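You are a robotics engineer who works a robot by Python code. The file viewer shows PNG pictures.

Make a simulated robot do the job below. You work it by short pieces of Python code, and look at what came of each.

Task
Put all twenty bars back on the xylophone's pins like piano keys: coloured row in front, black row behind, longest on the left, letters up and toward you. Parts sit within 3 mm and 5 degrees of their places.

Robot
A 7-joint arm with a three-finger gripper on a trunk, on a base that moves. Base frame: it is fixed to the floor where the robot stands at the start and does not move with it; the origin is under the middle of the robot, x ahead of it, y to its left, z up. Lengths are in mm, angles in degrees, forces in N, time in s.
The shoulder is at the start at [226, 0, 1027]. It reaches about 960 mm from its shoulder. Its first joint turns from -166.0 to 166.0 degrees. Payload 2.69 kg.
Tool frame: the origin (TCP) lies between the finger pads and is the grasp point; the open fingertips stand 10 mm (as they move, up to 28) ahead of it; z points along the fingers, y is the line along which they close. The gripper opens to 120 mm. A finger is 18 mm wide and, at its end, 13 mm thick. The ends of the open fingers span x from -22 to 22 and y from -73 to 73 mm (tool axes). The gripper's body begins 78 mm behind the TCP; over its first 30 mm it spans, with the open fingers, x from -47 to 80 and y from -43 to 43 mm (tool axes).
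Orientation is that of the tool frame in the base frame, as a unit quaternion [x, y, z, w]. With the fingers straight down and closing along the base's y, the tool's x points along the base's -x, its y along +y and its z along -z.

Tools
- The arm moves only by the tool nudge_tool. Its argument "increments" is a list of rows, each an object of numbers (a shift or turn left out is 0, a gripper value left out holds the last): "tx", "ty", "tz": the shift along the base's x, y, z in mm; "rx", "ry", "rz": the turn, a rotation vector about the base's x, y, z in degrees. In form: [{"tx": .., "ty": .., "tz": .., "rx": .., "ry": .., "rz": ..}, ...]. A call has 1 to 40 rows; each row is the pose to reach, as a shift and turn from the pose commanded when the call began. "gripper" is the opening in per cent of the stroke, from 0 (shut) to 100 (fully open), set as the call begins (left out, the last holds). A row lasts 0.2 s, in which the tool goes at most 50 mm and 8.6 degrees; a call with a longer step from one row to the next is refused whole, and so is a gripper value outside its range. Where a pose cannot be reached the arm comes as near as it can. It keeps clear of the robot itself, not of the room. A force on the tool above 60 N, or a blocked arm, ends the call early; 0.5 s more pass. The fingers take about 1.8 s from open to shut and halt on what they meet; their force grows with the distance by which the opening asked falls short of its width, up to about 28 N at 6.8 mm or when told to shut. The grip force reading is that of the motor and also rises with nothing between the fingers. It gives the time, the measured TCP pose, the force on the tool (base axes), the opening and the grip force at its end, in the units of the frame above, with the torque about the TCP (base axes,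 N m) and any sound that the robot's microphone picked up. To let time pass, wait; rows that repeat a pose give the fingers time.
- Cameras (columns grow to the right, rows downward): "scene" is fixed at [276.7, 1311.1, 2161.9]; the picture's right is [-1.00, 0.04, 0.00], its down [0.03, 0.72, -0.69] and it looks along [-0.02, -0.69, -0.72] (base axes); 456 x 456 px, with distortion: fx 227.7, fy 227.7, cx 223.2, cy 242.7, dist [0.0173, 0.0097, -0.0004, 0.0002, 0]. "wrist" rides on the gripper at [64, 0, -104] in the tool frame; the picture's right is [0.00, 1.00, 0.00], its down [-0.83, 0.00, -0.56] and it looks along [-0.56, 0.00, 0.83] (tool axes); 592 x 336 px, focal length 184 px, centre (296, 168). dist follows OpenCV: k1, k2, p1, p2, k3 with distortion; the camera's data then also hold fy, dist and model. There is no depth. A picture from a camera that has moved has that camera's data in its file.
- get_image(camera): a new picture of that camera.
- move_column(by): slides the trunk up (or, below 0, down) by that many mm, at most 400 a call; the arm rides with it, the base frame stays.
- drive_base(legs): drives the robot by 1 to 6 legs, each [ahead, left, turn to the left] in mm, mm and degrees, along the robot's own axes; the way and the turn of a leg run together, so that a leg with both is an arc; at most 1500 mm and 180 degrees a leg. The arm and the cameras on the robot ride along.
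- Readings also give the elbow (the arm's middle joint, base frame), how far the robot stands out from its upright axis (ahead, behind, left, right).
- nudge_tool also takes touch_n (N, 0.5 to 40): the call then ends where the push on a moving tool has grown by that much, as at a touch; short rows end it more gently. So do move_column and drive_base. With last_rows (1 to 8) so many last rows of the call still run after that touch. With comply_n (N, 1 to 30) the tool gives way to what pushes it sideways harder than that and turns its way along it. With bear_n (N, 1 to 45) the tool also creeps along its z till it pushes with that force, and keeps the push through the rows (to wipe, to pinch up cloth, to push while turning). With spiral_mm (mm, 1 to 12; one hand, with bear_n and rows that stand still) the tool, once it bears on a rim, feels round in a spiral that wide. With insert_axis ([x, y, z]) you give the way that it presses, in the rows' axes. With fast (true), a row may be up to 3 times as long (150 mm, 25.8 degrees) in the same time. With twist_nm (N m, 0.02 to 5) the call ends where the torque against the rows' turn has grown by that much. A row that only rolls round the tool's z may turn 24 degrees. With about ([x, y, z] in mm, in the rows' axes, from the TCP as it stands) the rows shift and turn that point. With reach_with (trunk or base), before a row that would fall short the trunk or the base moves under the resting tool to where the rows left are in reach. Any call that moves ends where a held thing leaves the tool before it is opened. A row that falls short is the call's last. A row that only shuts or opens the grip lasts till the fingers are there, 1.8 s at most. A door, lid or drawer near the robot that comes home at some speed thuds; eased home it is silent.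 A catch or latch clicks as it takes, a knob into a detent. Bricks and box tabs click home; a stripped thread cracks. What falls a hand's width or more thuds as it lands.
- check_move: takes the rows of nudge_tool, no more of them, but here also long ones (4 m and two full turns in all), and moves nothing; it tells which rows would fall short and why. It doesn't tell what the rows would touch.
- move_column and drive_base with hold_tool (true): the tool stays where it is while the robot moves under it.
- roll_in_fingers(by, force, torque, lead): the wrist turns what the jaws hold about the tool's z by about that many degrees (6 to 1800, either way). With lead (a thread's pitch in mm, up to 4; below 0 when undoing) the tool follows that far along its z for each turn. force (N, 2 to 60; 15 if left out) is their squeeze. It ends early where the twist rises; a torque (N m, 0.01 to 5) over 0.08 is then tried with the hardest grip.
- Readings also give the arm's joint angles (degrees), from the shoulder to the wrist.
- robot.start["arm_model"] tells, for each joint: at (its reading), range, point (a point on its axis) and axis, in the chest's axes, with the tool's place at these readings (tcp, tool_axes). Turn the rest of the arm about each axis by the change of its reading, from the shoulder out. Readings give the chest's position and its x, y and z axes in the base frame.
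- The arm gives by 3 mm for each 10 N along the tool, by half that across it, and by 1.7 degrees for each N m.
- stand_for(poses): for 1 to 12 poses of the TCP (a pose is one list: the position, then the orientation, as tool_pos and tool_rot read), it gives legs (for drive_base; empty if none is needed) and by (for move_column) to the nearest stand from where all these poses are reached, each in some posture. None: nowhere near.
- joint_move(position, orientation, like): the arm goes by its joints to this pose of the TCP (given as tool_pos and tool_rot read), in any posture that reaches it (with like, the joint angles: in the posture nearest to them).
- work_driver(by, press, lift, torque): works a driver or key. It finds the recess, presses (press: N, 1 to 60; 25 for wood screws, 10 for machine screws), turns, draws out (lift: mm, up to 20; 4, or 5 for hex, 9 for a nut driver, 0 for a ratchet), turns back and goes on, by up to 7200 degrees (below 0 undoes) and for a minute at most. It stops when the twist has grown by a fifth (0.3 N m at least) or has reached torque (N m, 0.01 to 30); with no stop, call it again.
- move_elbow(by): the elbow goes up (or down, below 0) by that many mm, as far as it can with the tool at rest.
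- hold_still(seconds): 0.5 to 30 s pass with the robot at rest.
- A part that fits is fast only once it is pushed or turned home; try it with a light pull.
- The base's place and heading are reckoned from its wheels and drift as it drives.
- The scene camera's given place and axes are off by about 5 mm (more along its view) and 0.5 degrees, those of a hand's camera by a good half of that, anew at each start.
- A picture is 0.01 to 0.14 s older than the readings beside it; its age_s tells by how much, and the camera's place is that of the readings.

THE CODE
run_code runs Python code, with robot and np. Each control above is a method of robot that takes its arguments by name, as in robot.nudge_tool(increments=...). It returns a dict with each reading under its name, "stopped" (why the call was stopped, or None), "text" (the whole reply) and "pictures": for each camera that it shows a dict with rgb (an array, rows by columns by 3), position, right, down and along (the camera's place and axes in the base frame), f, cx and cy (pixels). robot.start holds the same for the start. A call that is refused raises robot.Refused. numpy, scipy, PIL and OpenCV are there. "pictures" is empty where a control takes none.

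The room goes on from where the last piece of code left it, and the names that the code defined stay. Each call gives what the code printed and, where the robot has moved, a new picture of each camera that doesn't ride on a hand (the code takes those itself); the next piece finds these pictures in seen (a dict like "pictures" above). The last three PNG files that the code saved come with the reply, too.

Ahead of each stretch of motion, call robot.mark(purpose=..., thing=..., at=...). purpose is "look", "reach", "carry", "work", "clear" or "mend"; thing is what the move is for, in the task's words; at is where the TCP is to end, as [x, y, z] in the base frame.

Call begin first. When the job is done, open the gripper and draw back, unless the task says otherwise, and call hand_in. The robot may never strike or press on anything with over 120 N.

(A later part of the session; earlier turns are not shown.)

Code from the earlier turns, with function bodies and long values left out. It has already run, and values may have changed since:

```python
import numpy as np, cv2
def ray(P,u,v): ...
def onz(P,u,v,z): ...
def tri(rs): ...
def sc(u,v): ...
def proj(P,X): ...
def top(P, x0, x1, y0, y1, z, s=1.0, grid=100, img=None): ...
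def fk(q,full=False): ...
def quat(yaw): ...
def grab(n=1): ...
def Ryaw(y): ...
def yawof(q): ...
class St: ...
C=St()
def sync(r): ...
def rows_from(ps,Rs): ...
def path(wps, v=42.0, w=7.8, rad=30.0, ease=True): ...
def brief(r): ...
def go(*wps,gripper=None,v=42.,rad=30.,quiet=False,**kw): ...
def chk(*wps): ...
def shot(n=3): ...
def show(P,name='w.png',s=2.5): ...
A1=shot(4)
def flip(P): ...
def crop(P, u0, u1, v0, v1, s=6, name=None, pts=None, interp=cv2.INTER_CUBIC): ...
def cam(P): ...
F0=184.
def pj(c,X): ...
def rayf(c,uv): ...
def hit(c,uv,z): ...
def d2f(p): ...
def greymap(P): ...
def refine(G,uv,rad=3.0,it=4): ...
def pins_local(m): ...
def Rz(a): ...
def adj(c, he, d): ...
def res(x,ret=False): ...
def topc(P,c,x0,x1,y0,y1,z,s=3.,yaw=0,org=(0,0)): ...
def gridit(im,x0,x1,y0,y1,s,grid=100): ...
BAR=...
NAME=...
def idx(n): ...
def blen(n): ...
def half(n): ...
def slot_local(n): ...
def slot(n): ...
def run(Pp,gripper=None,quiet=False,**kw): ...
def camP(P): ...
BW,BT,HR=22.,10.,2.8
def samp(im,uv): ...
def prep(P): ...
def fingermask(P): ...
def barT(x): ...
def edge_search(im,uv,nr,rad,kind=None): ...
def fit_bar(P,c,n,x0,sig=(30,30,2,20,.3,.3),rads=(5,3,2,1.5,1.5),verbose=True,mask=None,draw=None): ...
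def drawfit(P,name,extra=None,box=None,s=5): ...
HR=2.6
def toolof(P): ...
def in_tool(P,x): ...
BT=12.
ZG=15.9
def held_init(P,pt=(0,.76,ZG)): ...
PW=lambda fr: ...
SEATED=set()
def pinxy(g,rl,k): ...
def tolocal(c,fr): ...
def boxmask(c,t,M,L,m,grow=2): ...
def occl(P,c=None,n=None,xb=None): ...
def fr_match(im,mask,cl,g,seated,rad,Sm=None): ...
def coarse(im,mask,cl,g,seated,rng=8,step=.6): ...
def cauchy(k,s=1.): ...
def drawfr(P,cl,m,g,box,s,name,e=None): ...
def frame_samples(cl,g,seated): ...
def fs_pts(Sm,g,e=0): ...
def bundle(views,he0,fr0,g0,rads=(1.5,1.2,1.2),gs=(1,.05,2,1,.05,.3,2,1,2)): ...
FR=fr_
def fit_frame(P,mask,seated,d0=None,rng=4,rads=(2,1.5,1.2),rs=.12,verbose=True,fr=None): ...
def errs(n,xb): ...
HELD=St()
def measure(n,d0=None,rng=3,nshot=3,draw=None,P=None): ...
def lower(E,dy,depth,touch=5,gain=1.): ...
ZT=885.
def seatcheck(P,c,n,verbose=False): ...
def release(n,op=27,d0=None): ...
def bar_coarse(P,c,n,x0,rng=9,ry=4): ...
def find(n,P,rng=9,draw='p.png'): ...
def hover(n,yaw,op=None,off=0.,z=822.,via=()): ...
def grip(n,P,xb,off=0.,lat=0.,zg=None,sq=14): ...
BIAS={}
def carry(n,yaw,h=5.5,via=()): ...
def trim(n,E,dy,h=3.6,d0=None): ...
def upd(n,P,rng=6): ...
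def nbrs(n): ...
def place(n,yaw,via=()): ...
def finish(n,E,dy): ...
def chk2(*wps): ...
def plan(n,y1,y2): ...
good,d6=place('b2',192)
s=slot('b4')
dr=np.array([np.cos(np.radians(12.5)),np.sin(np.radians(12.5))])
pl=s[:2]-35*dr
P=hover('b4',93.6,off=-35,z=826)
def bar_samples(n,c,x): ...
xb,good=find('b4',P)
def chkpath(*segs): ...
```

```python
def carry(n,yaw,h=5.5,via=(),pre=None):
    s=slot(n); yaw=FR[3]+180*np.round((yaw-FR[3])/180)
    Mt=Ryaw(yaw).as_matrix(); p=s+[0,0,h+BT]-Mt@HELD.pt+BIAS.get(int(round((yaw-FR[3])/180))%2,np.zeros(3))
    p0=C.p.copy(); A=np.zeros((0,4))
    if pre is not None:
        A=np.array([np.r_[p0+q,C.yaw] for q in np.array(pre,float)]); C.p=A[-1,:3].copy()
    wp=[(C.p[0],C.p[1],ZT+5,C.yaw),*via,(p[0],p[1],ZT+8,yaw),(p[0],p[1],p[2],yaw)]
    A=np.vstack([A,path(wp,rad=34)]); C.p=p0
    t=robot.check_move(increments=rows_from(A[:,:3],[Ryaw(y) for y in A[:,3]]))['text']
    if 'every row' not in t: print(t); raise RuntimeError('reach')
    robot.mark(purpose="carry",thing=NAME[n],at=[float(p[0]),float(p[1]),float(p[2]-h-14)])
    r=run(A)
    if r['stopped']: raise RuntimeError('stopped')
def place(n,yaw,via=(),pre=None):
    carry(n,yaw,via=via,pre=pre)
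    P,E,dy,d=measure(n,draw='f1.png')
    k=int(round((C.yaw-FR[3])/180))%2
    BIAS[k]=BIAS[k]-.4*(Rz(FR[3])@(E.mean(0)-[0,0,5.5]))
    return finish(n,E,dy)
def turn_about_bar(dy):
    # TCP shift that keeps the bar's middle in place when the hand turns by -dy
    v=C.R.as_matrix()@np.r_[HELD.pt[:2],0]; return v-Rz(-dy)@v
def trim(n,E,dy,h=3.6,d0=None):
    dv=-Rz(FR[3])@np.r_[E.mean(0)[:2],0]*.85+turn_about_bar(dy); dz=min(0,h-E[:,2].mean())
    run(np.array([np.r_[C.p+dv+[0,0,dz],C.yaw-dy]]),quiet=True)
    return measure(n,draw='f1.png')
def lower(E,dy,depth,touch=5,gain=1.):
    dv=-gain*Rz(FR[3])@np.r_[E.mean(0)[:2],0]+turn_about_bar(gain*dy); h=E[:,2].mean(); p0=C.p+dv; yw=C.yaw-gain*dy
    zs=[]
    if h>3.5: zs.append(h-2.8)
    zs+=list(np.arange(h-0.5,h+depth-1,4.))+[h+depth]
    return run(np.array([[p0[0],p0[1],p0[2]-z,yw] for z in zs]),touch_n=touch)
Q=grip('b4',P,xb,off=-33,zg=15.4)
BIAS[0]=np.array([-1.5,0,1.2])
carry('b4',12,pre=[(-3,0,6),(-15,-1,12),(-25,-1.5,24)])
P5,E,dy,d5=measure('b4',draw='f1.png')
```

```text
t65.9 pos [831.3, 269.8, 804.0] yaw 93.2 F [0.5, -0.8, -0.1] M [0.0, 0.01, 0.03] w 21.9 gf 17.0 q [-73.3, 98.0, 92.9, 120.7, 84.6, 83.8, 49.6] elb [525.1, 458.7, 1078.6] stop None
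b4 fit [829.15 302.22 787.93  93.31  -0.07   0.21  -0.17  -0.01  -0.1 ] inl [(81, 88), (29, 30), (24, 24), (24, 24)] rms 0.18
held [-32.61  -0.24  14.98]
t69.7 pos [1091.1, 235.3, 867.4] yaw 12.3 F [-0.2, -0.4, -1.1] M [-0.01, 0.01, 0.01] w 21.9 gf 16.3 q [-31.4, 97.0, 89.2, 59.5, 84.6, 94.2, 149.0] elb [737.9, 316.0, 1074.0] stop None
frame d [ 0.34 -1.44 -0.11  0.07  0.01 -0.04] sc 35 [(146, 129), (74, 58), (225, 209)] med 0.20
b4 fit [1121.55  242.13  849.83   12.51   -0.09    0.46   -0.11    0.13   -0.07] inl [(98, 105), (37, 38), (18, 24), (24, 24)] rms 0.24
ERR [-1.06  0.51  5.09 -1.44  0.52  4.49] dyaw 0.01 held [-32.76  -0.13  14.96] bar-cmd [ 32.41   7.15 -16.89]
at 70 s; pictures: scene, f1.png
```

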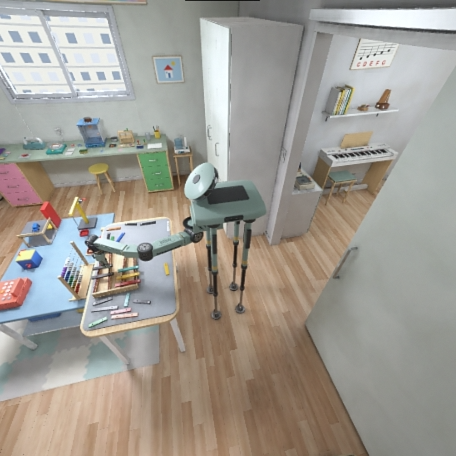

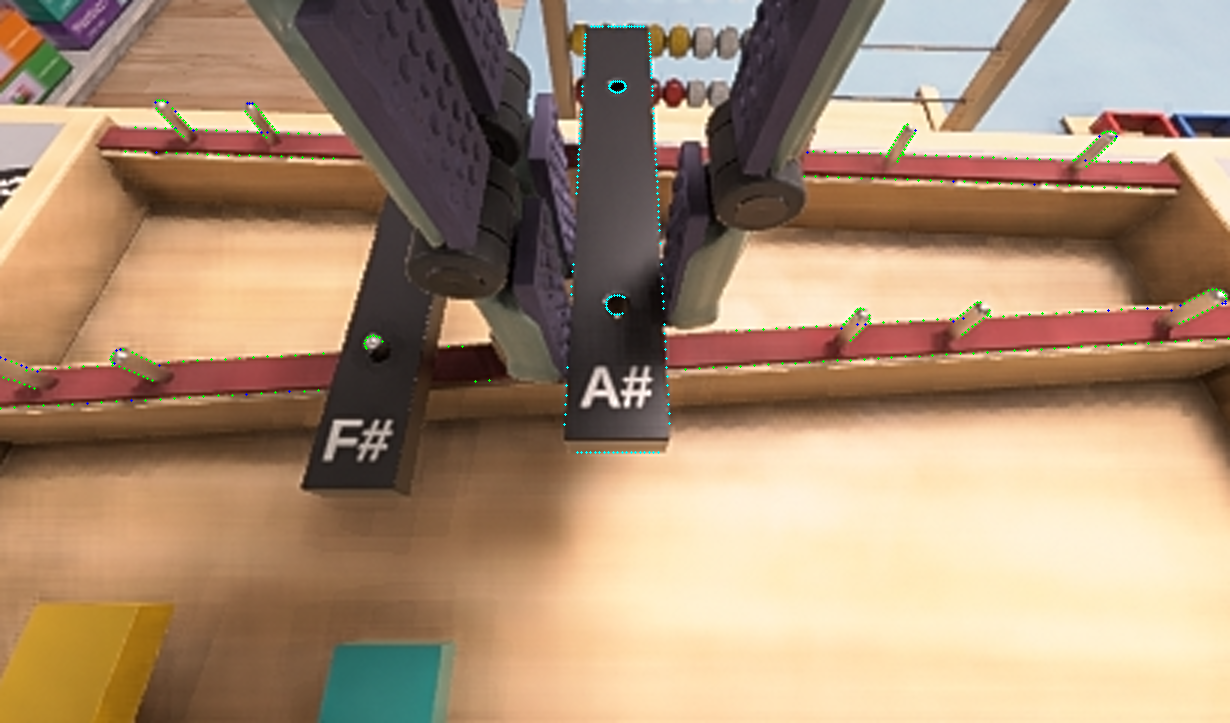

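```python
good,d6=finish('b4',E,dy); print(good)
assert good
Pr,E=release('b4',op=22,d0=d6); show(Pr,'r.png',2)
b=BAR['b6']; s=slot('b6')
for y1,y2 in ((172,192.5),(-8,12.5)):
    print(y1,chkpath([(C.p[0],C.p[1],885,C.yaw),(b[0],b[1],875,y1),(b[0],b[1],802,y1)]))
```

```text
t71.4 pos [1091.2, 232.8, 845.6] yaw 12.3 F [0.1, -0.2, -0.4] M [-0.02, -0.02, 0.0] w 21.9 gf 16.9 q [-31.6, 95.4, 90.1, 60.2, 85.5, 92.5, 148.6] elb [737.5, 314.2, 1061.9] stop None
frame d [ 1.33 -1.88 -0.49  0.13  0.01 -0.02] sc 33 [(147, 135), (75, 54), (223, 207)] med 0.20
b4 fit [1122.03  241.3   828.58   12.58   -0.07    0.37   -0.1     0.11    0.12] inl [(98, 102), (35, 35), (8, 13), (19, 20)] rms 0.24
ERR [ -0.75  -0.45 -16.21  -1.14  -0.34 -16.7 ] dyaw 0.08 held [-32.74   0.04  14.95] bar-cmd [ 31.89   6.49 -16.54]
True
frame d [ 1.32 -1.69 -0.39  0.11  0.04 -0.02] sc 0 [(157, 137), (94, 73), (217, 199)] med 0.21
SEAT b4 [ -0.92  -0.34 -16.69  -1.31  -0.26 -16.67] dyaw 0.06 inl 195 / 197
t72.0 pos [1091.2, 232.9, 845.6] yaw 12.3 F [-0.7, -0.4, 0.1] M [0.0, -0.01, -0.01] w 26.5 gf 0.0 q [-31.6, 95.4, 90.1, 60.2, 85.5, 92.5, 148.6] elb [737.5, 314.2, 1061.9] stop None
172 every row is in reach
-8 would fall short: row 9, 10, 11, 12, 13, 14 (row 9: joint 7 at its end (1 is at the shoulder); short by 4.0 mm and 1.0 degrees; another posture of the arm reaches the last pose; with reach_with the robot looks for a place from which the rows are in reach)
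at 72 s; pictures: scene, f1.png, r.png
```

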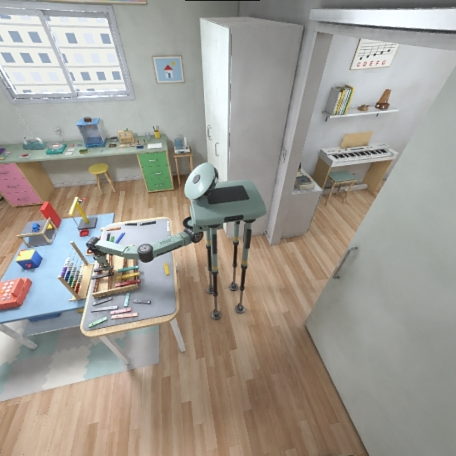

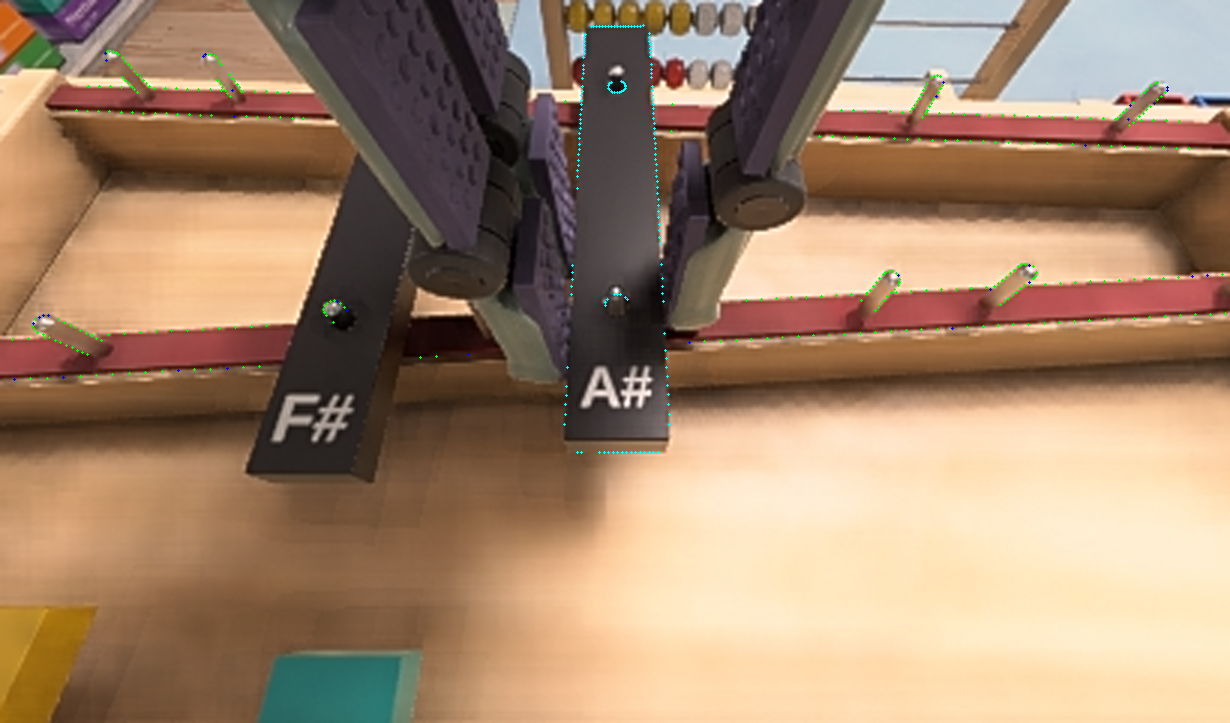

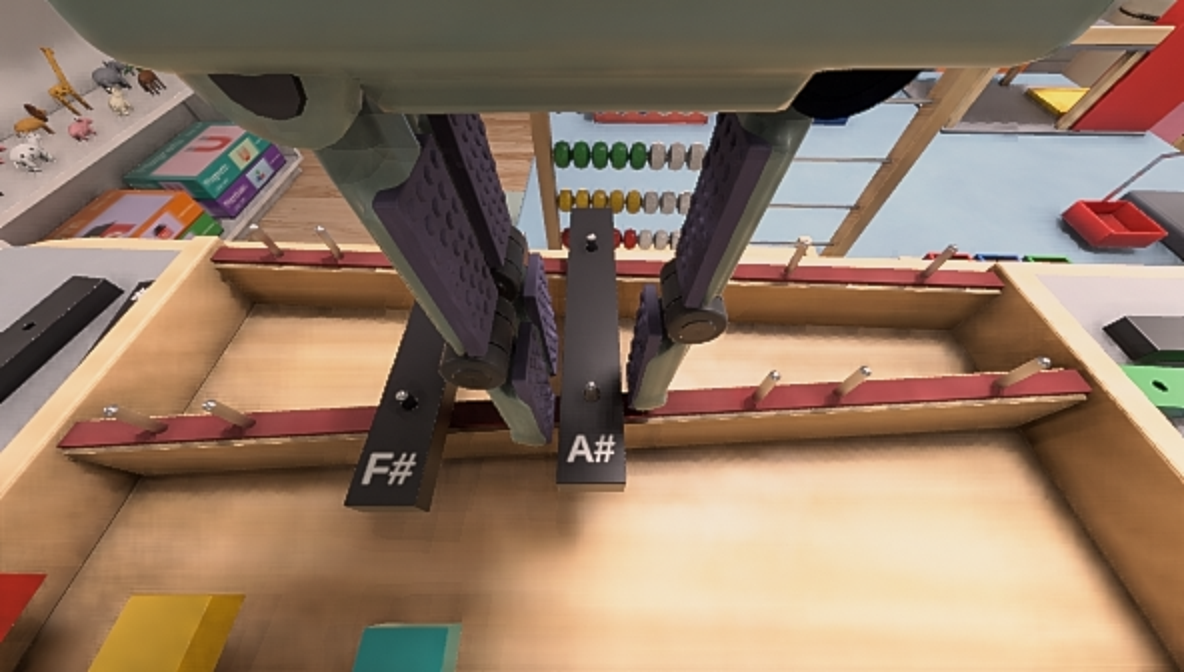

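```python
def grip(n,P,xb,off=0.,lat=0.,zg=None,sq=14,op=None):
    zg=ZG if zg is None else zg
    t,Mt=toolof(P); ty=np.degrees(np.arctan2(-Mt[1,0],-Mt[0,0])); dyaw=(xb[3]-ty+90)%180-90
    dr=np.array([np.cos(np.radians(xb[3])),np.sin(np.radians(xb[3])),0]); lf=np.array([-dr[1],dr[0],0])
    tgt=xb[:3]+off*dr+lat*lf+[0,0,zg]; dv=tgt-t
    p1=C.p+dv; yw=C.yaw+dyaw
    Pp=np.array([[p1[0],p1[1],C.p[2]+dv[2]*.3,yw],[p1[0],p1[1],C.p[2]+dv[2]*.8,yw],[*p1,yw]])
    r=run(Pp,quiet=True,gripper=op)
    if r['stopped'] or abs(r['contact_force'][2])>3: print(brief(r)); raise RuntimeError('contact on the way down')
    r=run(np.array([np.r_[C.p,C.yaw]]),gripper=sq)
    if not 20<r['gripper_width']<23.5: raise RuntimeError('grip width')
    Q=shot(2); sgn=np.sign(-Mt[:,0]@dr); HELD.pt=np.array([off*sgn,-.15,zg])
    x=fit_bar(Q,camP(Q),n,held_init(Q,HELD.pt),sig=(30,30,5,20,.7,.7),rads=(4,3,2,1.5)); HELD.pt=in_tool(Q,x)[0]; print('held',HELD.pt)
    return Q
def letter_ok(P,xb,n):
    # the letter must be at the end that BAR says (local -x)
    t,M=barT(xb); im=flip(P).astype(np.float32); L=blen(n); out=[]
    for s in(-1,1):
        g=np.array([[s*(L/2-a),b,0] for a in np.arange(4,15,1.) for b in np.arange(-7,7.1,1.)])@M.T+t
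        uv=pj(camP(P),g); k=uv[:,1]<334
        out.append(float(samp(im,uv[k]).mean(1).std()) if k.sum()>20 else np.nan)
    print('letter contrast (letter end, other end)',np.round(out,1)); return not (out[0]<15 or out[1]>out[0])
P=hover('b6',172)
xb,good=find('b6',P)
assert good and letter_ok(P,xb,'b6')
Q=grip('b6',P,xb,op=27)
BIAS[1]=np.array([-2.2,-.4,1.0])
good,d6=place('b6',192)
print(good)
```

```text
t77.2 pos [798.1, 501.6, 820.7] yaw 172.0 F [0.5, 0.0, -0.7] M [-0.02, 0.02, 0.0] w 26.5 gf 0.0 q [-87.0, 99.6, 94.1, 97.1, 80.9, 84.9, 8.5] elb [438.5, 465.3, 1084.0] stop None
b6 fit [798.01 502.3  788.09  -8.07   0.01   0.01  -0.21   0.2   -0.07] inl [(106, 110), (38, 38), (18, 24), (24, 24)] rms 0.21
score 30 good True in tool [ 0.52 -0.15 32.49]
letter contrast (letter end, other end) [54.   1.9]
t79.4 pos [798.4, 501.3, 805.4] yaw 171.4 F [0.6, 0.7, -0.1] M [-0.02, 0.02, 0.0] w 21.7 gf 16.3 q [-86.8, 98.6, 95.4, 97.1, 82.1, 83.8, 8.8] elb [442.1, 468.2, 1074.3] stop None
b6 fit [798.66 503.12 787.5  171.38  -0.12   0.21  -0.21   0.06  -0.01] inl [(83, 86), (38, 38), (24, 24), (24, 24)] rms 0.20
held [ 0.32 -0.09 17.69]
t83.1 pos [1142.0, 146.1, 870.3] yaw -167.5 F [-0.2, -0.5, -0.2] M [-0.01, -0.02, -0.01] w 21.7 gf 16.6 q [-13.2, 100.4, 99.8, 39.6, 75.9, 92.0, -28.6] elb [787.4, 212.8, 1085.6] stop None
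frame d [-0.42 -0.81 -0.37  0.03 -0.05  0.04] sc 32 [(260, 221), (155, 114), (319, 305)] med 0.21
b6 fit [1143.46  147.95  851.07  192.49   -0.07    0.05   -0.19   -0.05    0.27] inl [(90, 91), (38, 38), (22, 24), (20, 24)] rms 0.26
ERR [ 0.07 -0.14  6.   -0.33 -0.14  6.06] dyaw -0.00 held [ 0.66 -0.15 18.04] bar-cmd [  2.66   0.43 -18.16]
t84.8 pos [1141.7, 147.8, 847.9] yaw -167.5 F [1.6, 0.2, 0.3] M [0.02, -0.03, -0.01] w 21.7 gf 16.9 q [-13.6, 98.8, 100.3, 40.8, 76.5, 90.2, -29.2] elb [787.5, 217.4, 1074.6] stop None
frame d [ 2.39 -0.29 -0.66  0.03 -0.05  0.01] sc 30 [(258, 221), (139, 94), (305, 293)] med 0.22
b6 fit [1143.64  147.58  829.03  192.39   -0.1     0.35   -0.18   -0.05    0.33] inl [(90, 92), (38, 38), (20, 20), (15, 23)] rms 0.25
ERR [  0.23  -0.48 -16.2   -0.17  -0.59 -15.81] dyaw -0.10 held [ 0.59 -0.23 17.76] bar-cmd [  2.77  -0.06 -17.36]
True
at 85 s; pictures: scene, p.png, f1.png
```

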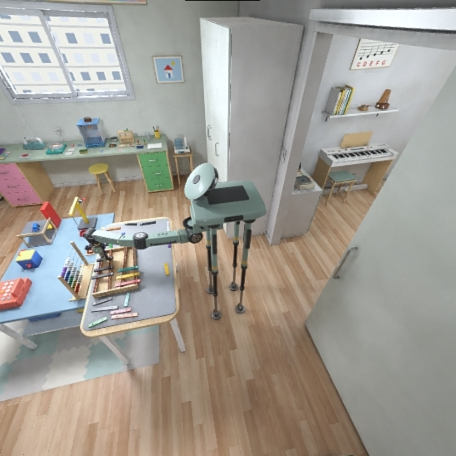

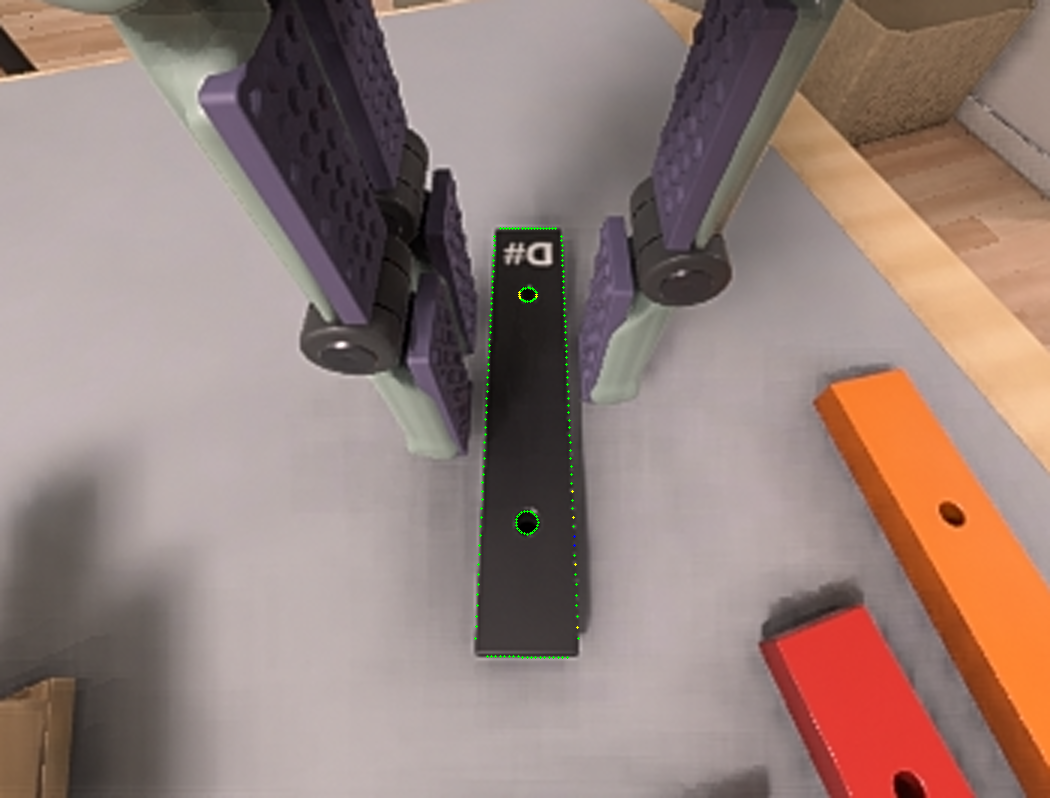

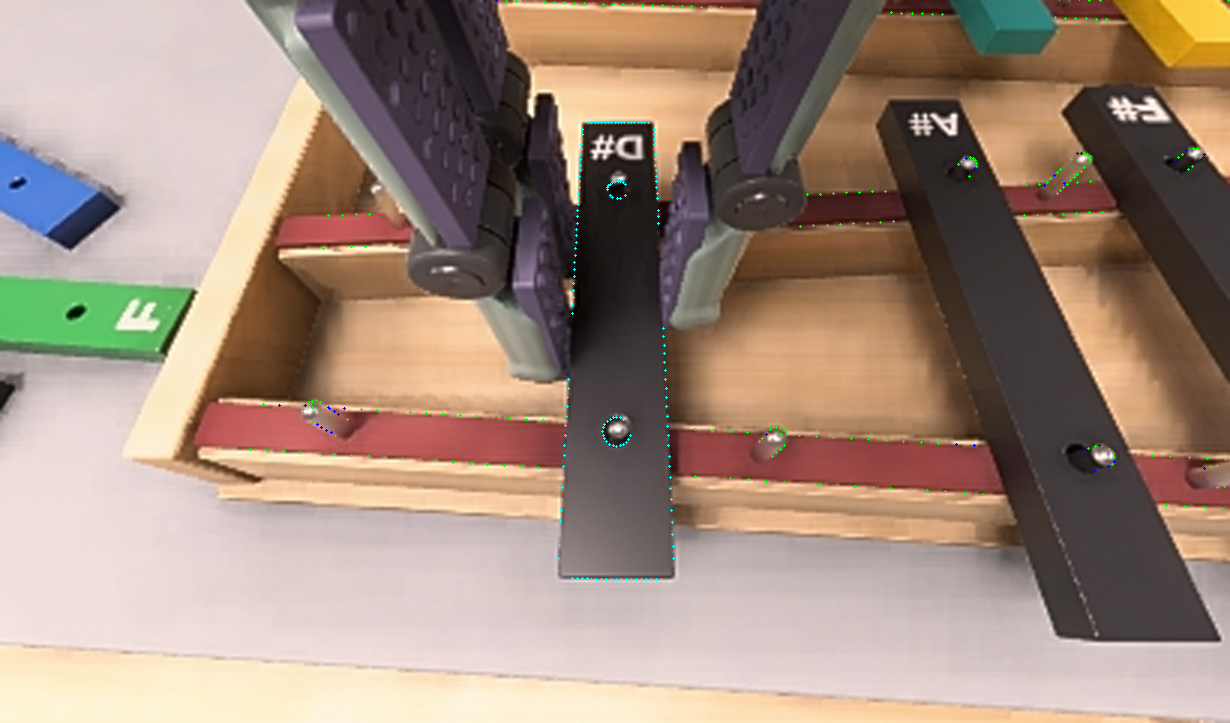

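```python
Pr,E=release('b6',op=22,d0=d6)
P=hover('c1',184.5,off=28,z=816)
xb,good=find('c1',P); letter_ok(P,xb,'c1')
upd('c7',P)
def gap(n,m,off,hw):
    a=BAR[n];b=BAR[m]; da=np.array([np.cos(np.radians(a[2])),np.sin(np.radians(a[2]))]); na=np.array([-da[1],da[0]])
    db=np.array([np.cos(np.radians(b[2])),np.sin(np.radians(b[2]))]); nb=np.array([-db[1],db[0]])
    g=np.array([np.array(b[:2])+s*db+w*nb for s in np.linspace(-blen(m)/2,blen(m)/2,200) for w in np.linspace(-11,11,12)])-a[:2]
    k=np.abs(g@da-off)<=hw
    if not k.any(): return 99
    v=(g@na)[k]; return float(v[np.abs(v).argmin()])
BAR['c1']=tuple(xb[[0,1,3]])
print('lateral distance of c7 edge',gap('c1','c7',28,22))
```

```text
frame d [ 2.21 -0.28 -0.52  0.03 -0.07  0.02] sc 0 [(245, 210), (147, 112), (311, 297)] med 0.20
SEAT b6 [  0.1   -0.43 -16.34  -0.3   -0.52 -15.96] dyaw -0.08 inl 178 / 187
t85.3 pos [1141.6, 147.8, 847.8] yaw -167.5 F [0.1, 0.1, 0.3] M [0.0, 0.0, -0.02] w 26.0 gf 0.0 q [-13.7, 98.8, 100.3, 40.8, 76.5, 90.2, -29.2] elb [787.5, 217.4, 1074.6] stop None
t89.2 pos [859.7, 599.8, 814.0] yaw -175.4 F [0.0, -0.4, -0.1] M [-0.01, -0.03, -0.01] w 26.0 gf 0.1 q [-72.7, 97.8, 98.4, 65.4, 79.1, 85.8, 13.6] elb [527.6, 456.7, 1067.9] stop None
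c1 fit [ 888.25  602.12  786.76 -175.73   -0.02    0.1    -0.01   -0.12    0.09] inl [(123, 127), (19, 19), (24, 24), (24, 24)] rms 0.17
score 38 good True in tool [27.69  2.58 27.12]
letter contrast (letter end, other end) [ nan 14.1]
c7 fit [ 921.81  569.02  786.21 -170.18   -0.01    0.01   -0.09    0.      0.05] inl [(69, 69), (0, 0), (0, 0), (24, 24)] rms 0.16
lateral distance of c7 edge 28.056103793266026
at 89 s; pictures: scene, p.png
```

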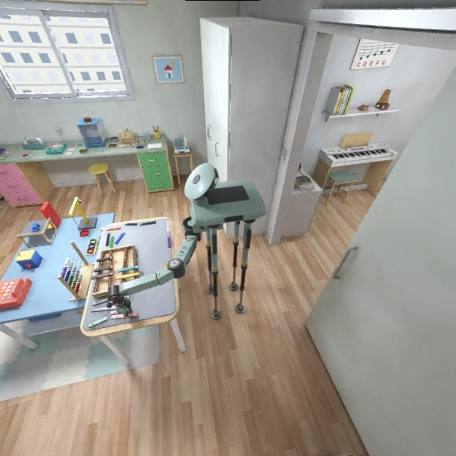

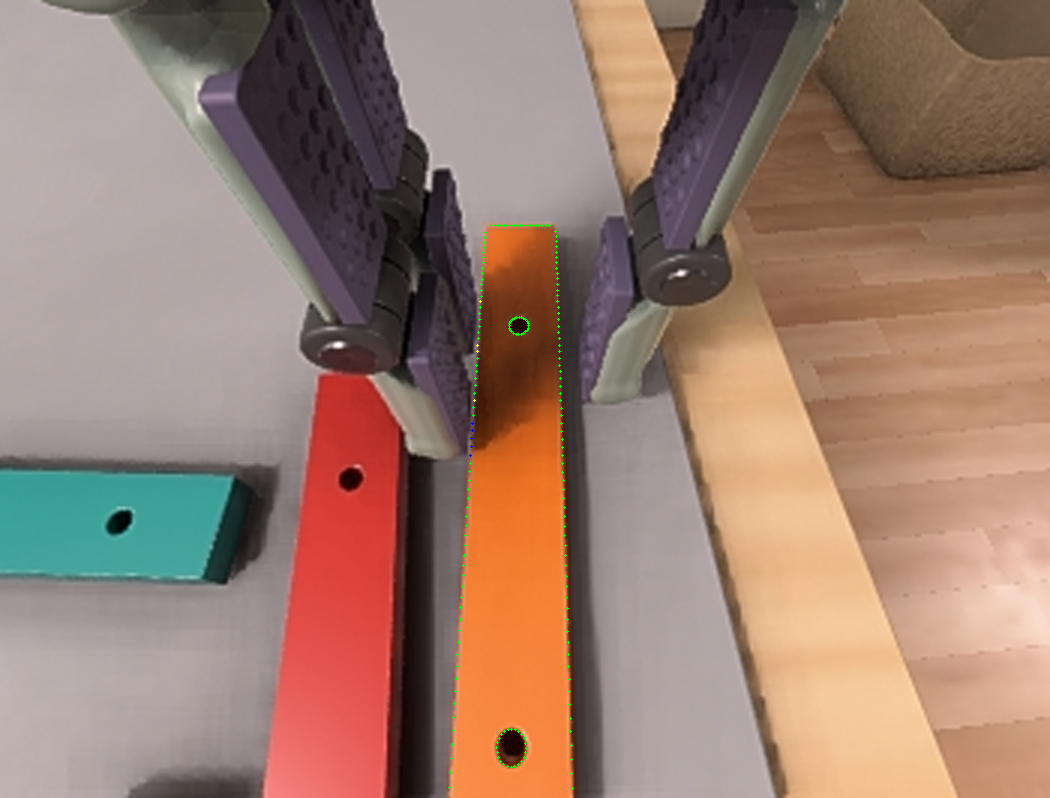

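```python
def grip(n,P,xb,off=0.,lat=0.,zg=None,sq=14,op=None,tight=False):
    zg=ZG if zg is None else zg
    t,Mt=toolof(P); ty=np.degrees(np.arctan2(-Mt[1,0],-Mt[0,0])); dyaw=(xb[3]-ty+90)%180-90
    dr=np.array([np.cos(np.radians(xb[3])),np.sin(np.radians(xb[3])),0]); lf=np.array([-dr[1],dr[0],0])
    tgt=xb[:3]+off*dr+lat*lf+[0,0,zg]; dv=tgt-t
    p1=C.p+dv; yw=C.yaw+dyaw
    Pp=np.array([[p1[0],p1[1],C.p[2]+dv[2]*f,yw] for f in ((.1,.4,.7,1) if tight else (.3,.8,1))])
    r=run(Pp,quiet=True,gripper=op,**(dict(touch_n=4) if tight else {}))
    if r['stopped'] or abs(r['contact_force'][2])>3: print(brief(r)); raise RuntimeError('contact on the way down')
    r=run(np.array([np.r_[C.p,C.yaw]]),gripper=sq)
    if not 20<r['gripper_width']<23.5: raise RuntimeError('grip width')
    Q=shot(2); sgn=np.sign(-Mt[:,0]@dr); HELD.pt=np.array([off*sgn,-.15,zg])
    x=fit_bar(Q,camP(Q),n,held_init(Q,HELD.pt),sig=(30,30,5,20,.7,.7),rads=(4,3,2,1.5)); HELD.pt=in_tool(Q,x)[0]; print('held',HELD.pt)
    return Q
Q=grip('c1',P,xb,off=28,tight=True)
BIAS[0]=np.array([-.7,-.3,1.5])
carry('c1',12)
P5,E,dy,d5=measure('c1',draw='f1.png')
```

```text
t91.5 pos [859.1, 596.1, 805.7] yaw -176.1 F [-0.4, -0.1, -0.7] M [-0.03, 0.01, 0.0] w 22.2 gf 16.2 q [-73.1, 97.3, 98.8, 66.6, 79.6, 85.0, 13.2] elb [527.4, 457.2, 1065.4] stop None
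c1 fit [888.28 598.82 787.07 183.71  -0.04   0.37  -0.03   0.     0.08] inl [(115, 117), (19, 19), (24, 24), (24, 24)] rms 0.18
held [28.31  0.07 17.74]
t97.1 pos [946.9, 348.4, 869.6] yaw 12.5 F [-0.4, 0.2, -0.9] M [-0.02, 0.0, 0.01] w 22.2 gf 16.0 q [-61.4, 97.8, 86.3, 89.7, 82.3, 93.6, 148.5] elb [595.8, 432.5, 1074.7] stop None
frame d [-0.51 -0.84 -1.48  0.12  0.01 -0.02] sc 32 [(264, 244), (153, 124), (263, 246)] med 0.18
c1 fit [917.72 342.87 850.44  12.33   0.03   0.11   0.01  -0.01   0.14] inl [(101, 105), (19, 19), (24, 24), (24, 24)] rms 0.18
ERR [-2.22 -0.88  5.49 -2.01 -1.14  5.31] dyaw -0.17 held [28.23  0.25 17.98] bar-cmd [-28.77  -7.2  -19.34]
at 97 s; pictures: scene, f1.png
```

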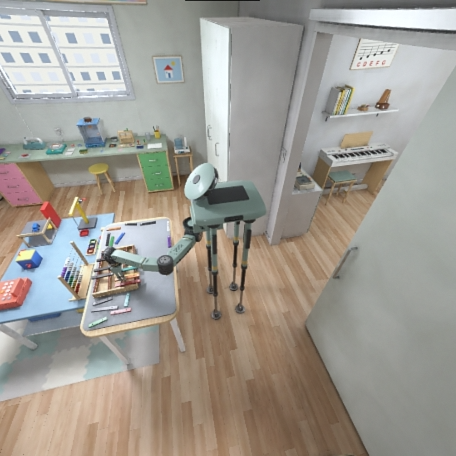

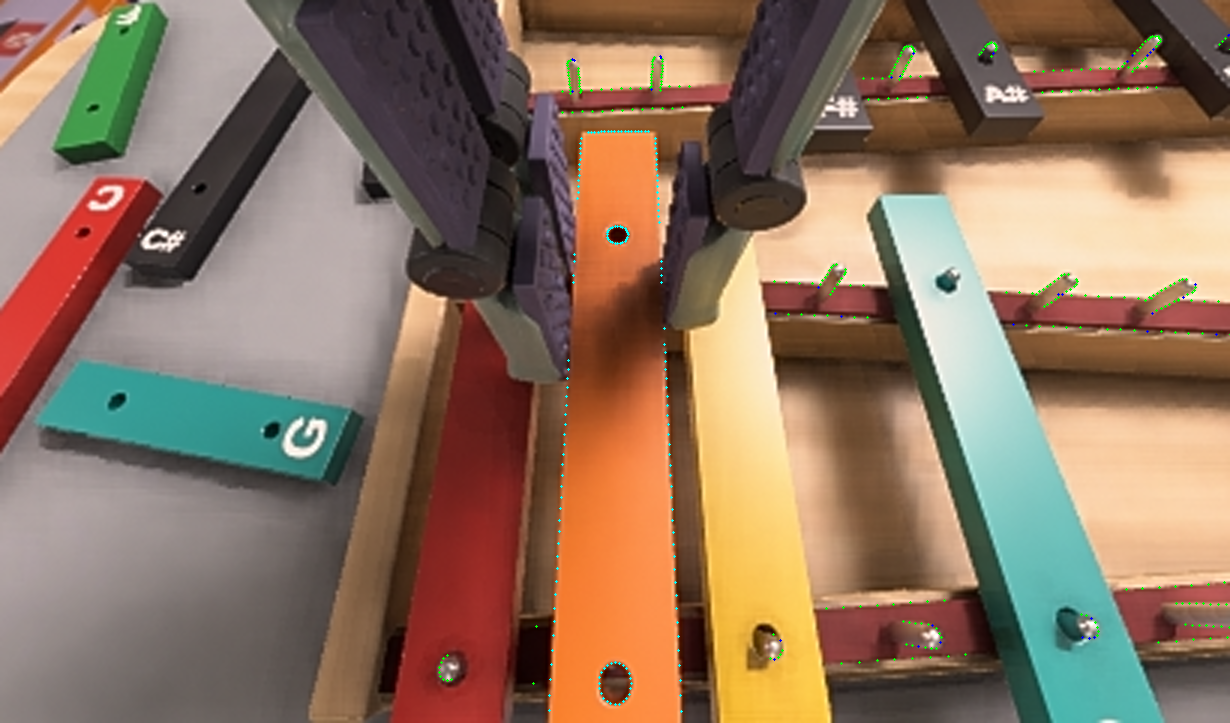

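```python
good,d6=finish('c1',E,dy); print(good)
```

```text
frame d [-0.99 -0.49 -0.74  0.05 -0.01 -0.01] sc 34 [(253, 220), (156, 126), (253, 238)] med 0.18
c1 fit [919.29 344.28 849.19  12.41   0.03   0.06   0.02  -0.01   0.12] inl [(101, 108), (19, 19), (23, 24), (24, 24)] rms 0.20
ERR [-0.37  0.09  4.2  -0.15 -0.05  4.11] dyaw -0.08 held [28.23  0.08 17.99] bar-cmd [-28.75  -7.11 -18.78]
t99.1 pos [949.0, 351.1, 852.1] yaw 12.6 F [0.7, -0.4, -0.1] M [0.01, 0.02, 0.02] w 22.2 gf 16.1 q [-61.3, 96.6, 87.6, 89.6, 83.5, 92.4, 148.6] elb [596.6, 434.0, 1071.1] stop None
frame d [-0.03 -0.49 -0.39  0.09  0.03 -0.03] sc 33 [(244, 217), (138, 111), (240, 218)] med 0.19
c1 fit [919.46 344.82 833.44  12.5    0.09   0.11  -0.01  -0.07   0.21] inl [(105, 112), (19, 19), (24, 24), (22, 24)] rms 0.21
ERR [ -0.1    0.52 -11.52   0.12   0.53 -11.69] dyaw 0.01 held [28.27  0.15 17.91] bar-cmd [-28.77  -6.62 -18.79]
True
at 99 s; pictures: scene, f1.png
```

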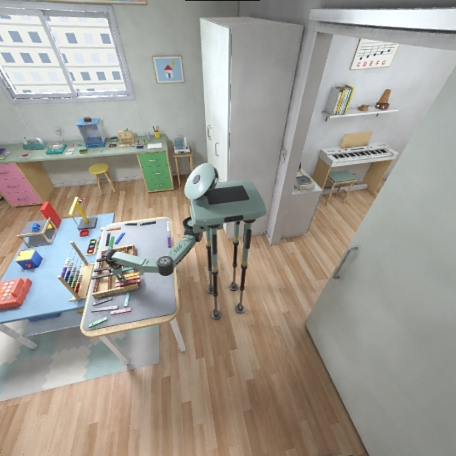

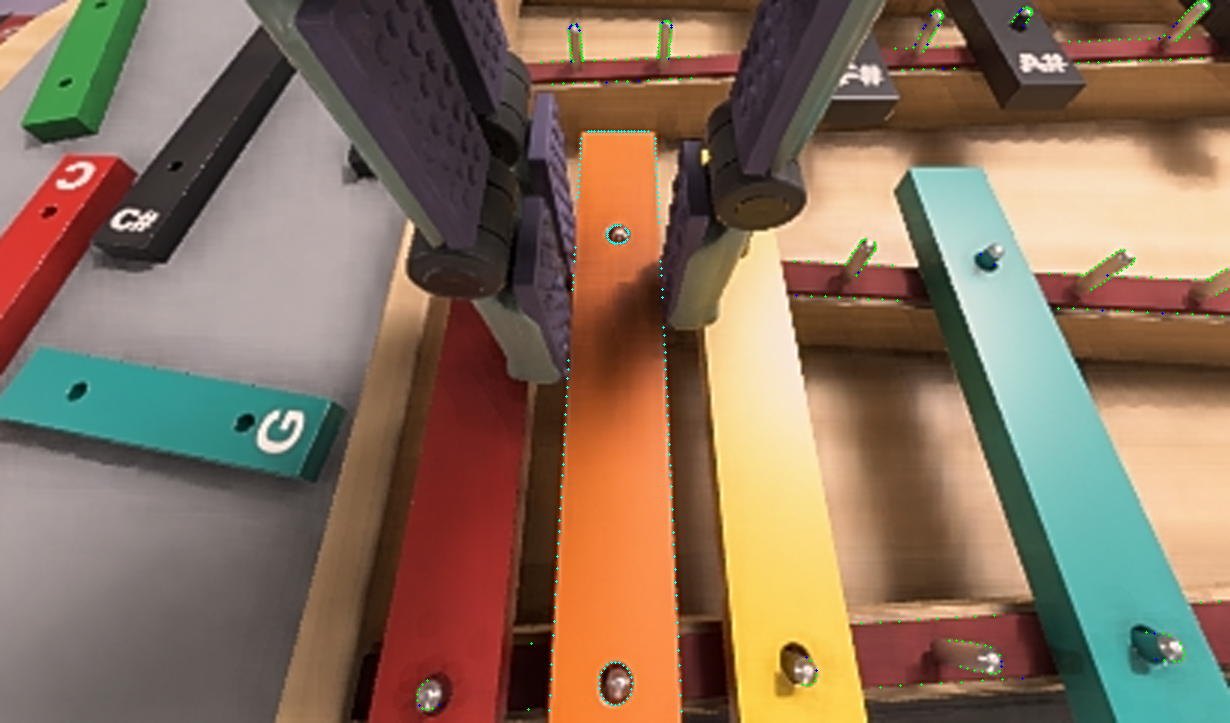

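```python
def release(n,op=27,d0=None):
    robot.mark(purpose="clear",thing=NAME[n],at=[float(v) for v in C.p])
    run(np.array([np.r_[C.p,C.yaw]]),gripper=op,quiet=True)
    P=shot(3); SEATED.add(n)
    m=occl(P); c,d=fit_frame(P,m,SEATED,d0=d0,rng=0 if d0 is not None else 3,verbose=False)
    E=seatcheck(P,c,n); P['seated']=set(SEATED); P['d']=d
    if 'sound' in C.r['text']: print(C.r['text'])
    crop(P,90,500,70,336,2,'r.png')
    if E[:,2].max()>-15 or np.abs(E[:,:2]).max()>1.8: raise RuntimeError('seat looks off')
    return P,E
BIAS[0]=np.array([.5,.2,1.5])
Pr,E=release('c1',op=22,d0=d6)
P=hover('c11',93)
xb,good=find('c11',P)
assert good and letter_ok(P,xb,'c11')
for m in ('c7','b0','b5'): upd(m,P)
Q=grip('c11',P,xb,op=27)
good,d6=place('c11',12)
print(good)
```

```text
SEAT c1 [  0.25  -0.77 -16.7    0.46   0.2  -17.24] dyaw 0.61 inl 191 / 191
t102.8 pos [903.3, 480.9, 823.8] yaw 92.9 F [0.2, 0.6, -0.6] M [0.0, 0.06, 0.0] w 26.5 gf 0.1 q [-70.5, 96.6, 92.8, 81.9, 83.3, 88.0, 85.6] elb [543.7, 456.2, 1065.4] stop None
c11 fit [903.2  483.59 786.7   93.03  -0.02  -0.21  -0.14  -0.41   0.02] inl [(96, 96), (34, 38), (24, 24), (24, 24)] rms 0.18
score 37 good True in tool [-3.05  0.44 35.08]
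letter contrast (letter end, other end) [55.2  8.6]
c7 fit [ 922.62  567.25  786.26 -170.31    0.01    0.01   -0.06    0.01    0.  ] inl [(58, 58), (9, 9), (0, 0), (24, 24)] rms 0.17
b0 fit [1033.    545.82  785.81    5.02    0.01    0.04   -0.25   -0.1    -0.13] inl [(142, 142), (19, 19), (24, 24), (24, 24)] rms 0.17
b5 fit [1065.06  486.85  786.34 -159.19    0.01    0.07   -0.15   -0.16   -0.04] inl [(89, 96), (38, 38), (24, 24), (24, 24)] rms 0.19
t104.9 pos [903.9, 485.0, 804.2] yaw 92.9 F [0.1, 0.9, -0.7] M [0.01, 0.01, 0.01] w 22.3 gf 16.4 q [-70.3, 95.2, 94.1, 81.3, 84.4, 86.7, 86.1] elb [545.2, 455.1, 1056.9] stop None
c11 fit [902.7  483.79 787.47  93.3   -0.01  -0.48  -0.14  -0.37   0.03] inl [(66, 69), (38, 38), (24, 24), (24, 24)] rms 0.21
held [ 1.65 -0.12 15.64]
t108.3 pos [990.2, 32.0, 867.9] yaw 12.3 F [-0.4, -0.1, -0.5] M [0.01, 0.0, 0.02] w 22.1 gf 16.3 q [-28.6, 99.6, 88.2, 91.4, 80.6, 91.4, 114.4] elb [744.5, 298.5, 1088.4] stop None
frame d [-0.4  -1.54 -0.9   0.    0.05 -0.01] sc 35 [(232, 201), (136, 110), (232, 207)] med 0.20
c11 fit [987.69  31.43 850.2   12.45   0.01  -0.67  -0.09  -0.17   0.16] inl [(75, 80), (38, 38), (21, 24), (24, 24)] rms 0.22
ERR [-0.64 -0.2   4.84 -1.4  -0.24  5.49] dyaw -0.04 held [ 1.54 -0.16 15.93] bar-cmd [ -3.16  -1.14 -17.48]
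t110.1 pos [991.1, 32.4, 846.5] yaw 12.3 F [-1.2, -1.0, 0.5] M [0.0, 0.0, -0.03] w 22.1 gf 16.6 q [-28.6, 98.1, 89.7, 91.7, 82.1, 89.9, 114.3] elb [750.3, 301.9, 1079.0] stop None
frame d [-0.41 -0.71 -0.25 -0.02  0.01 -0.03] sc 35 [(210, 186), (106, 92), (232, 205)] med 0.18
c11 fit [989.18  32.44 829.34  12.53  -0.01  -0.63  -0.07  -0.15   0.37] inl [(77, 80), (38, 38), (19, 21), (22, 24)] rms 0.23
ERR [  1.03   0.42 -16.     0.27   0.45 -15.39] dyaw 0.03 held [ 1.43 -0.24 15.96] bar-cmd [ -2.38  -0.46 -16.38]
True
at 110 s; pictures: scene, r.png, p.png, f1.png
```

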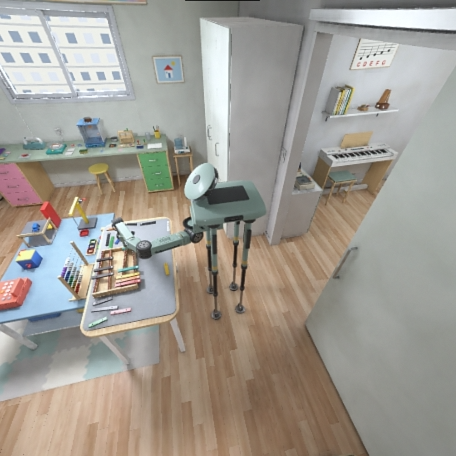

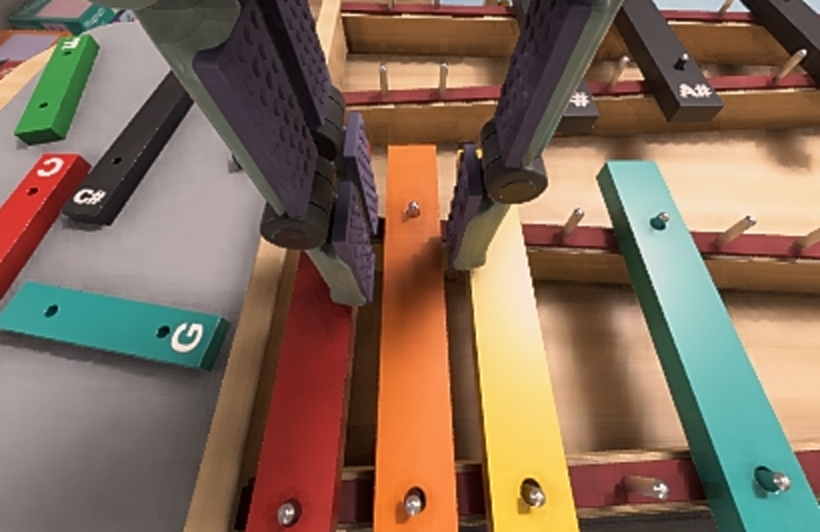

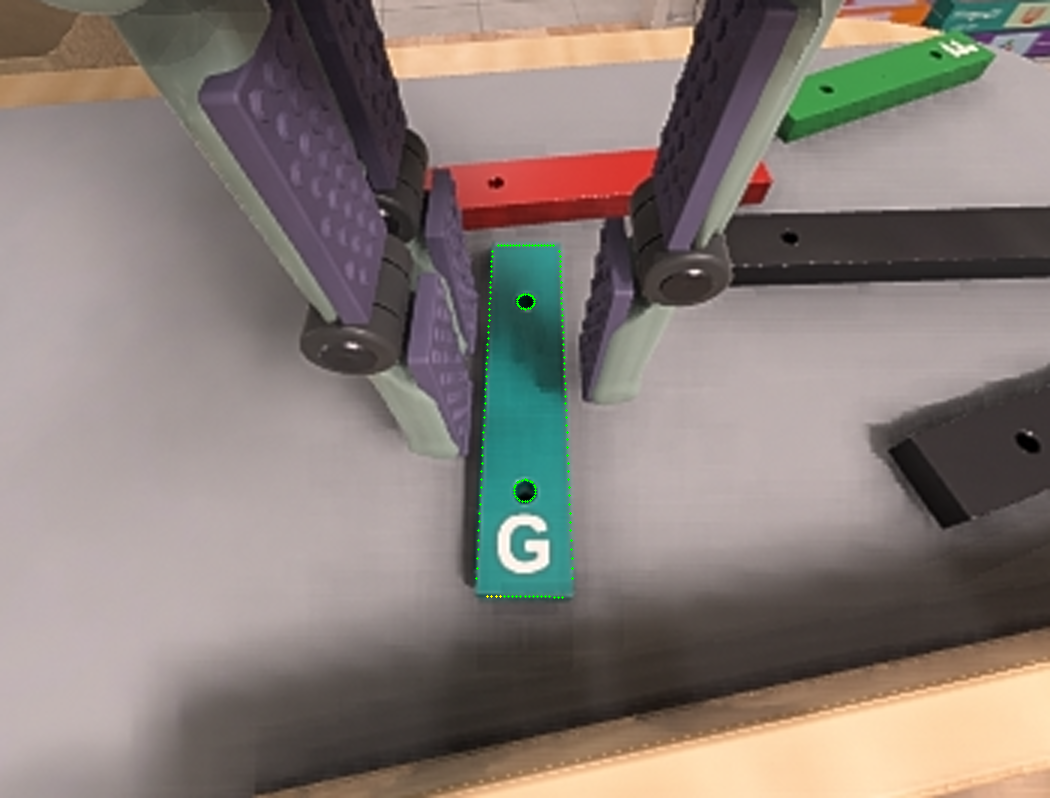

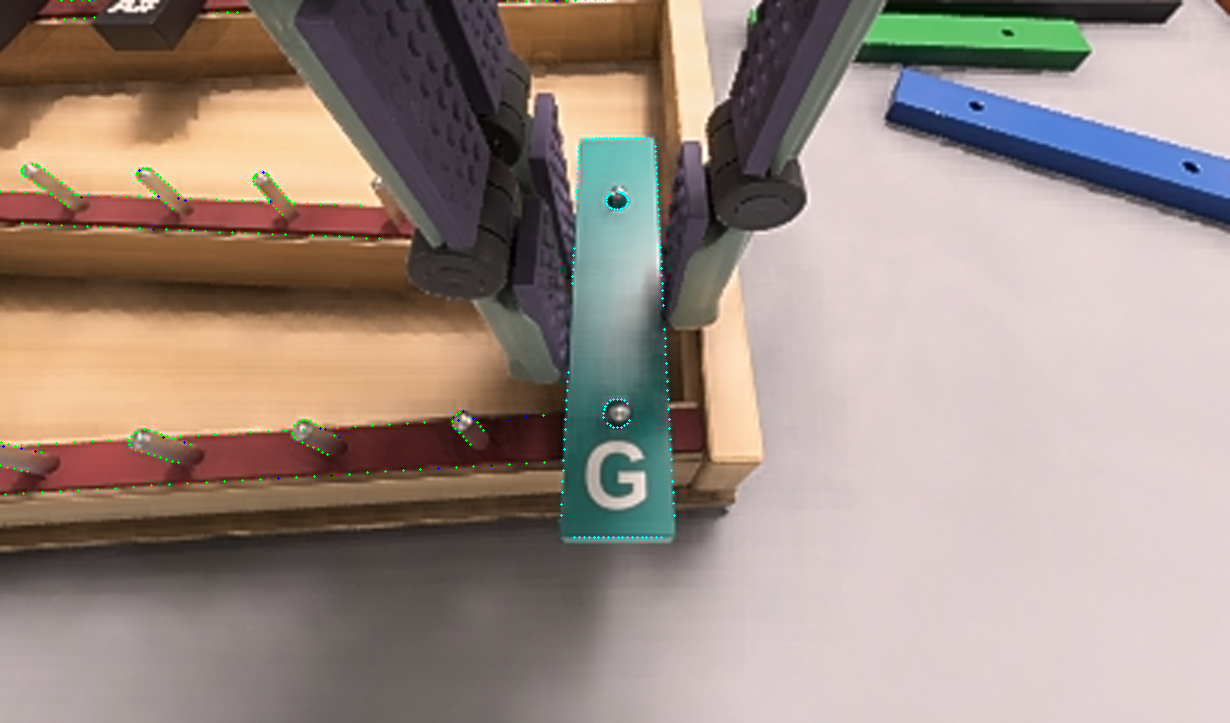

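```python
def bar_samples(n,c,x):
    t,M=barT(x); cl=M.T@(c[0]-t); L=blen(n); out=[]
    def zs(w):
        if w<=0: return [0]
        if w<.8 or n[0]=='b': return [-BT]
        return [0] if w>3.5 else []
    for sy in (-1,1):
        for a in np.arange(-L/2+3,L/2-2,2.):
            d=np.linalg.norm(cl-[a,sy*BW/2,0])
            for z in zs((sy*cl[1]-BW/2)/d*BT/d*F0): out.append((a,sy*BW/2,z,0,sy,0))
    for sx in (-1,1):
        for b in np.arange(-BW/2+2,BW/2-1.5,1.):
            d=np.linalg.norm(cl-[sx*L/2,b,0])
            for z in zs((sx*cl[0]-L/2)/d*BT/d*F0): out.append((sx*L/2,b,z,sx,0,1))
        for th in np.arange(0,360,15):
            cx,sy=np.cos(np.radians(th)),np.sin(np.radians(th))
            out.append((sx*half(n)+HR*cx,HR*sy,0,-cx,-sy,2 if sx<0 else 3))
    return np.array(out)
Pr,E=release('c11',op=25,d0=d6)
for m in ('c5','c3','b1','c8'): upd(m,A1)
P=hover('c6',100)
xb,good=find('c6',P,rng=13)
assert good and letter_ok(P,xb,'c6')
Q=grip('c6',P,xb,op=27)
good,d6=place('c6',12)
print(good)
```

```text
SEAT c11 [  0.72   0.4  -16.18  -0.04   0.34 -16.04] dyaw -0.06 inl 142 / 144
c5 fit [1118.42 -127.73  786.65   76.81    0.01    0.1    -0.05    0.09   -0.18] inl [(85, 85), (19, 19), (24, 24), (24, 24)] rms 0.15
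c3 fit [1173.1   -70.79  786.09  -79.38   -0.      0.05   -0.06   -0.02   -0.15] inl [(20, 24), (19, 19), (4, 10), (24, 24)] rms 0.19
b1 fit [1218.24 -118.21  786.2   101.01    0.      0.01   -0.26    0.02   -0.17] inl [(69, 75), (27, 28), (24, 24), (5, 6)] rms 0.22
c8 fit [1207.95 -248.93  786.48 -169.58    0.02    0.02    0.08   -0.08   -0.05] inl [(105, 105), (15, 19), (24, 24), (24, 24)] rms 0.18
t114.1 pos [689.9, -63.4, 823.7] yaw 100.1 F [-0.8, -0.7, 0.8] M [-0.03, -0.02, -0.04] w 29.6 gf 0.0 q [-27.1, 104.9, 88.1, 142.3, 79.3, 79.8, -24.9] elb [746.9, 286.5, 1119.2] stop None
c6 fit [688.83 -66.09 786.16  99.92  -0.     0.05  -0.14  -0.11  -0.14] inl [(111, 111), (38, 38), (0, 0), (24, 24)] rms 0.16
score 39 good True in tool [ 3.53  1.82 35.49]
letter contrast (letter end, other end) [46.9  2.1]
t116.3 pos [689.2, -66.2, 802.3] yaw 99.6 F [0.4, -0.4, -0.4] M [0.02, -0.02, 0.01] w 21.8 gf 16.7 q [-25.9, 103.5, 92.0, 142.5, 83.3, 78.0, -25.6] elb [754.1, 283.4, 1108.9] stop None
c6 fit [687.34 -66.61 785.78  99.7    0.07  -0.06  -0.12   0.    -0.16] inl [(82, 82), (38, 38), (0, 0), (24, 24)] rms 0.16
held [-0.64 -0.15 14.95]
t119.8 pos [952.9, 188.8, 867.8] yaw 12.6 F [0.3, -0.8, 0.0] M [-0.01, 0.04, 0.03] w 21.8 gf 16.3 q [-49.5, 93.5, 81.8, 100.1, 85.3, 97.1, 125.9] elb [657.5, 397.8, 1056.0] stop None
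frame d [-0.44 -0.86 -0.23  0.02  0.07  0.  ] sc 34 [(254, 229), (207, 152), (268, 234)] med 0.21
c6 fit [952.08 187.95 852.57  12.65   0.02  -0.13  -0.13   0.03   0.24] inl [(84, 85), (38, 38), (12, 13), (0, 0)] rms 0.16
ERR [-1.9   0.2   7.45 -2.17  0.4   7.62] dyaw 0.15 held [-0.56 -0.09 14.66] bar-cmd [ -2.3   -0.54 -14.55]
frame d [-0.62 -0.86  1.17  0.05 -0.02  0.1 ] sc 34 [(257, 223), (191, 151), (282, 252)] med 0.20
c6 fit [954.77 188.25 848.84  12.2    0.03  -0.16  -0.13   0.05   0.28] inl [(84, 84), (38, 38), (16, 17), (0, 0)] rms 0.18
ERR [ 0.8   0.2   3.7   0.53 -0.18  3.9 ] dyaw -0.29 held [-0.77  0.04 14.7 ] bar-cmd [ -1.35  -0.37 -14.35]
t122.0 pos [954.9, 189.0, 844.6] yaw 12.6 F [-3.1, -0.8, 1.9] M [0.03, 0.12, -0.02] w 21.8 gf 15.6 q [-49.2, 91.8, 83.9, 99.7, 86.9, 95.6, 126.3] elb [661.3, 398.7, 1042.9] stop None
frame d [-0.43 -0.28 -0.33  0.03  0.03  0.02] sc 35 [(252, 217), (169, 134), (262, 245)] med 0.18
c6 fit [954.57 187.94 828.73  12.66  -0.     0.15  -0.13  -0.01   0.25] inl [(75, 75), (38, 38), (5, 5), (22, 24)] rms 0.17
ERR [  0.48  -0.36 -16.21   0.21  -0.14 -16.4 ] dyaw 0.17 held [-0.62 -0.05 14.72] bar-cmd [ -1.07  -0.56 -13.85]
True
at 122 s; pictures: scene, r.png, p.png, f1.png
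```

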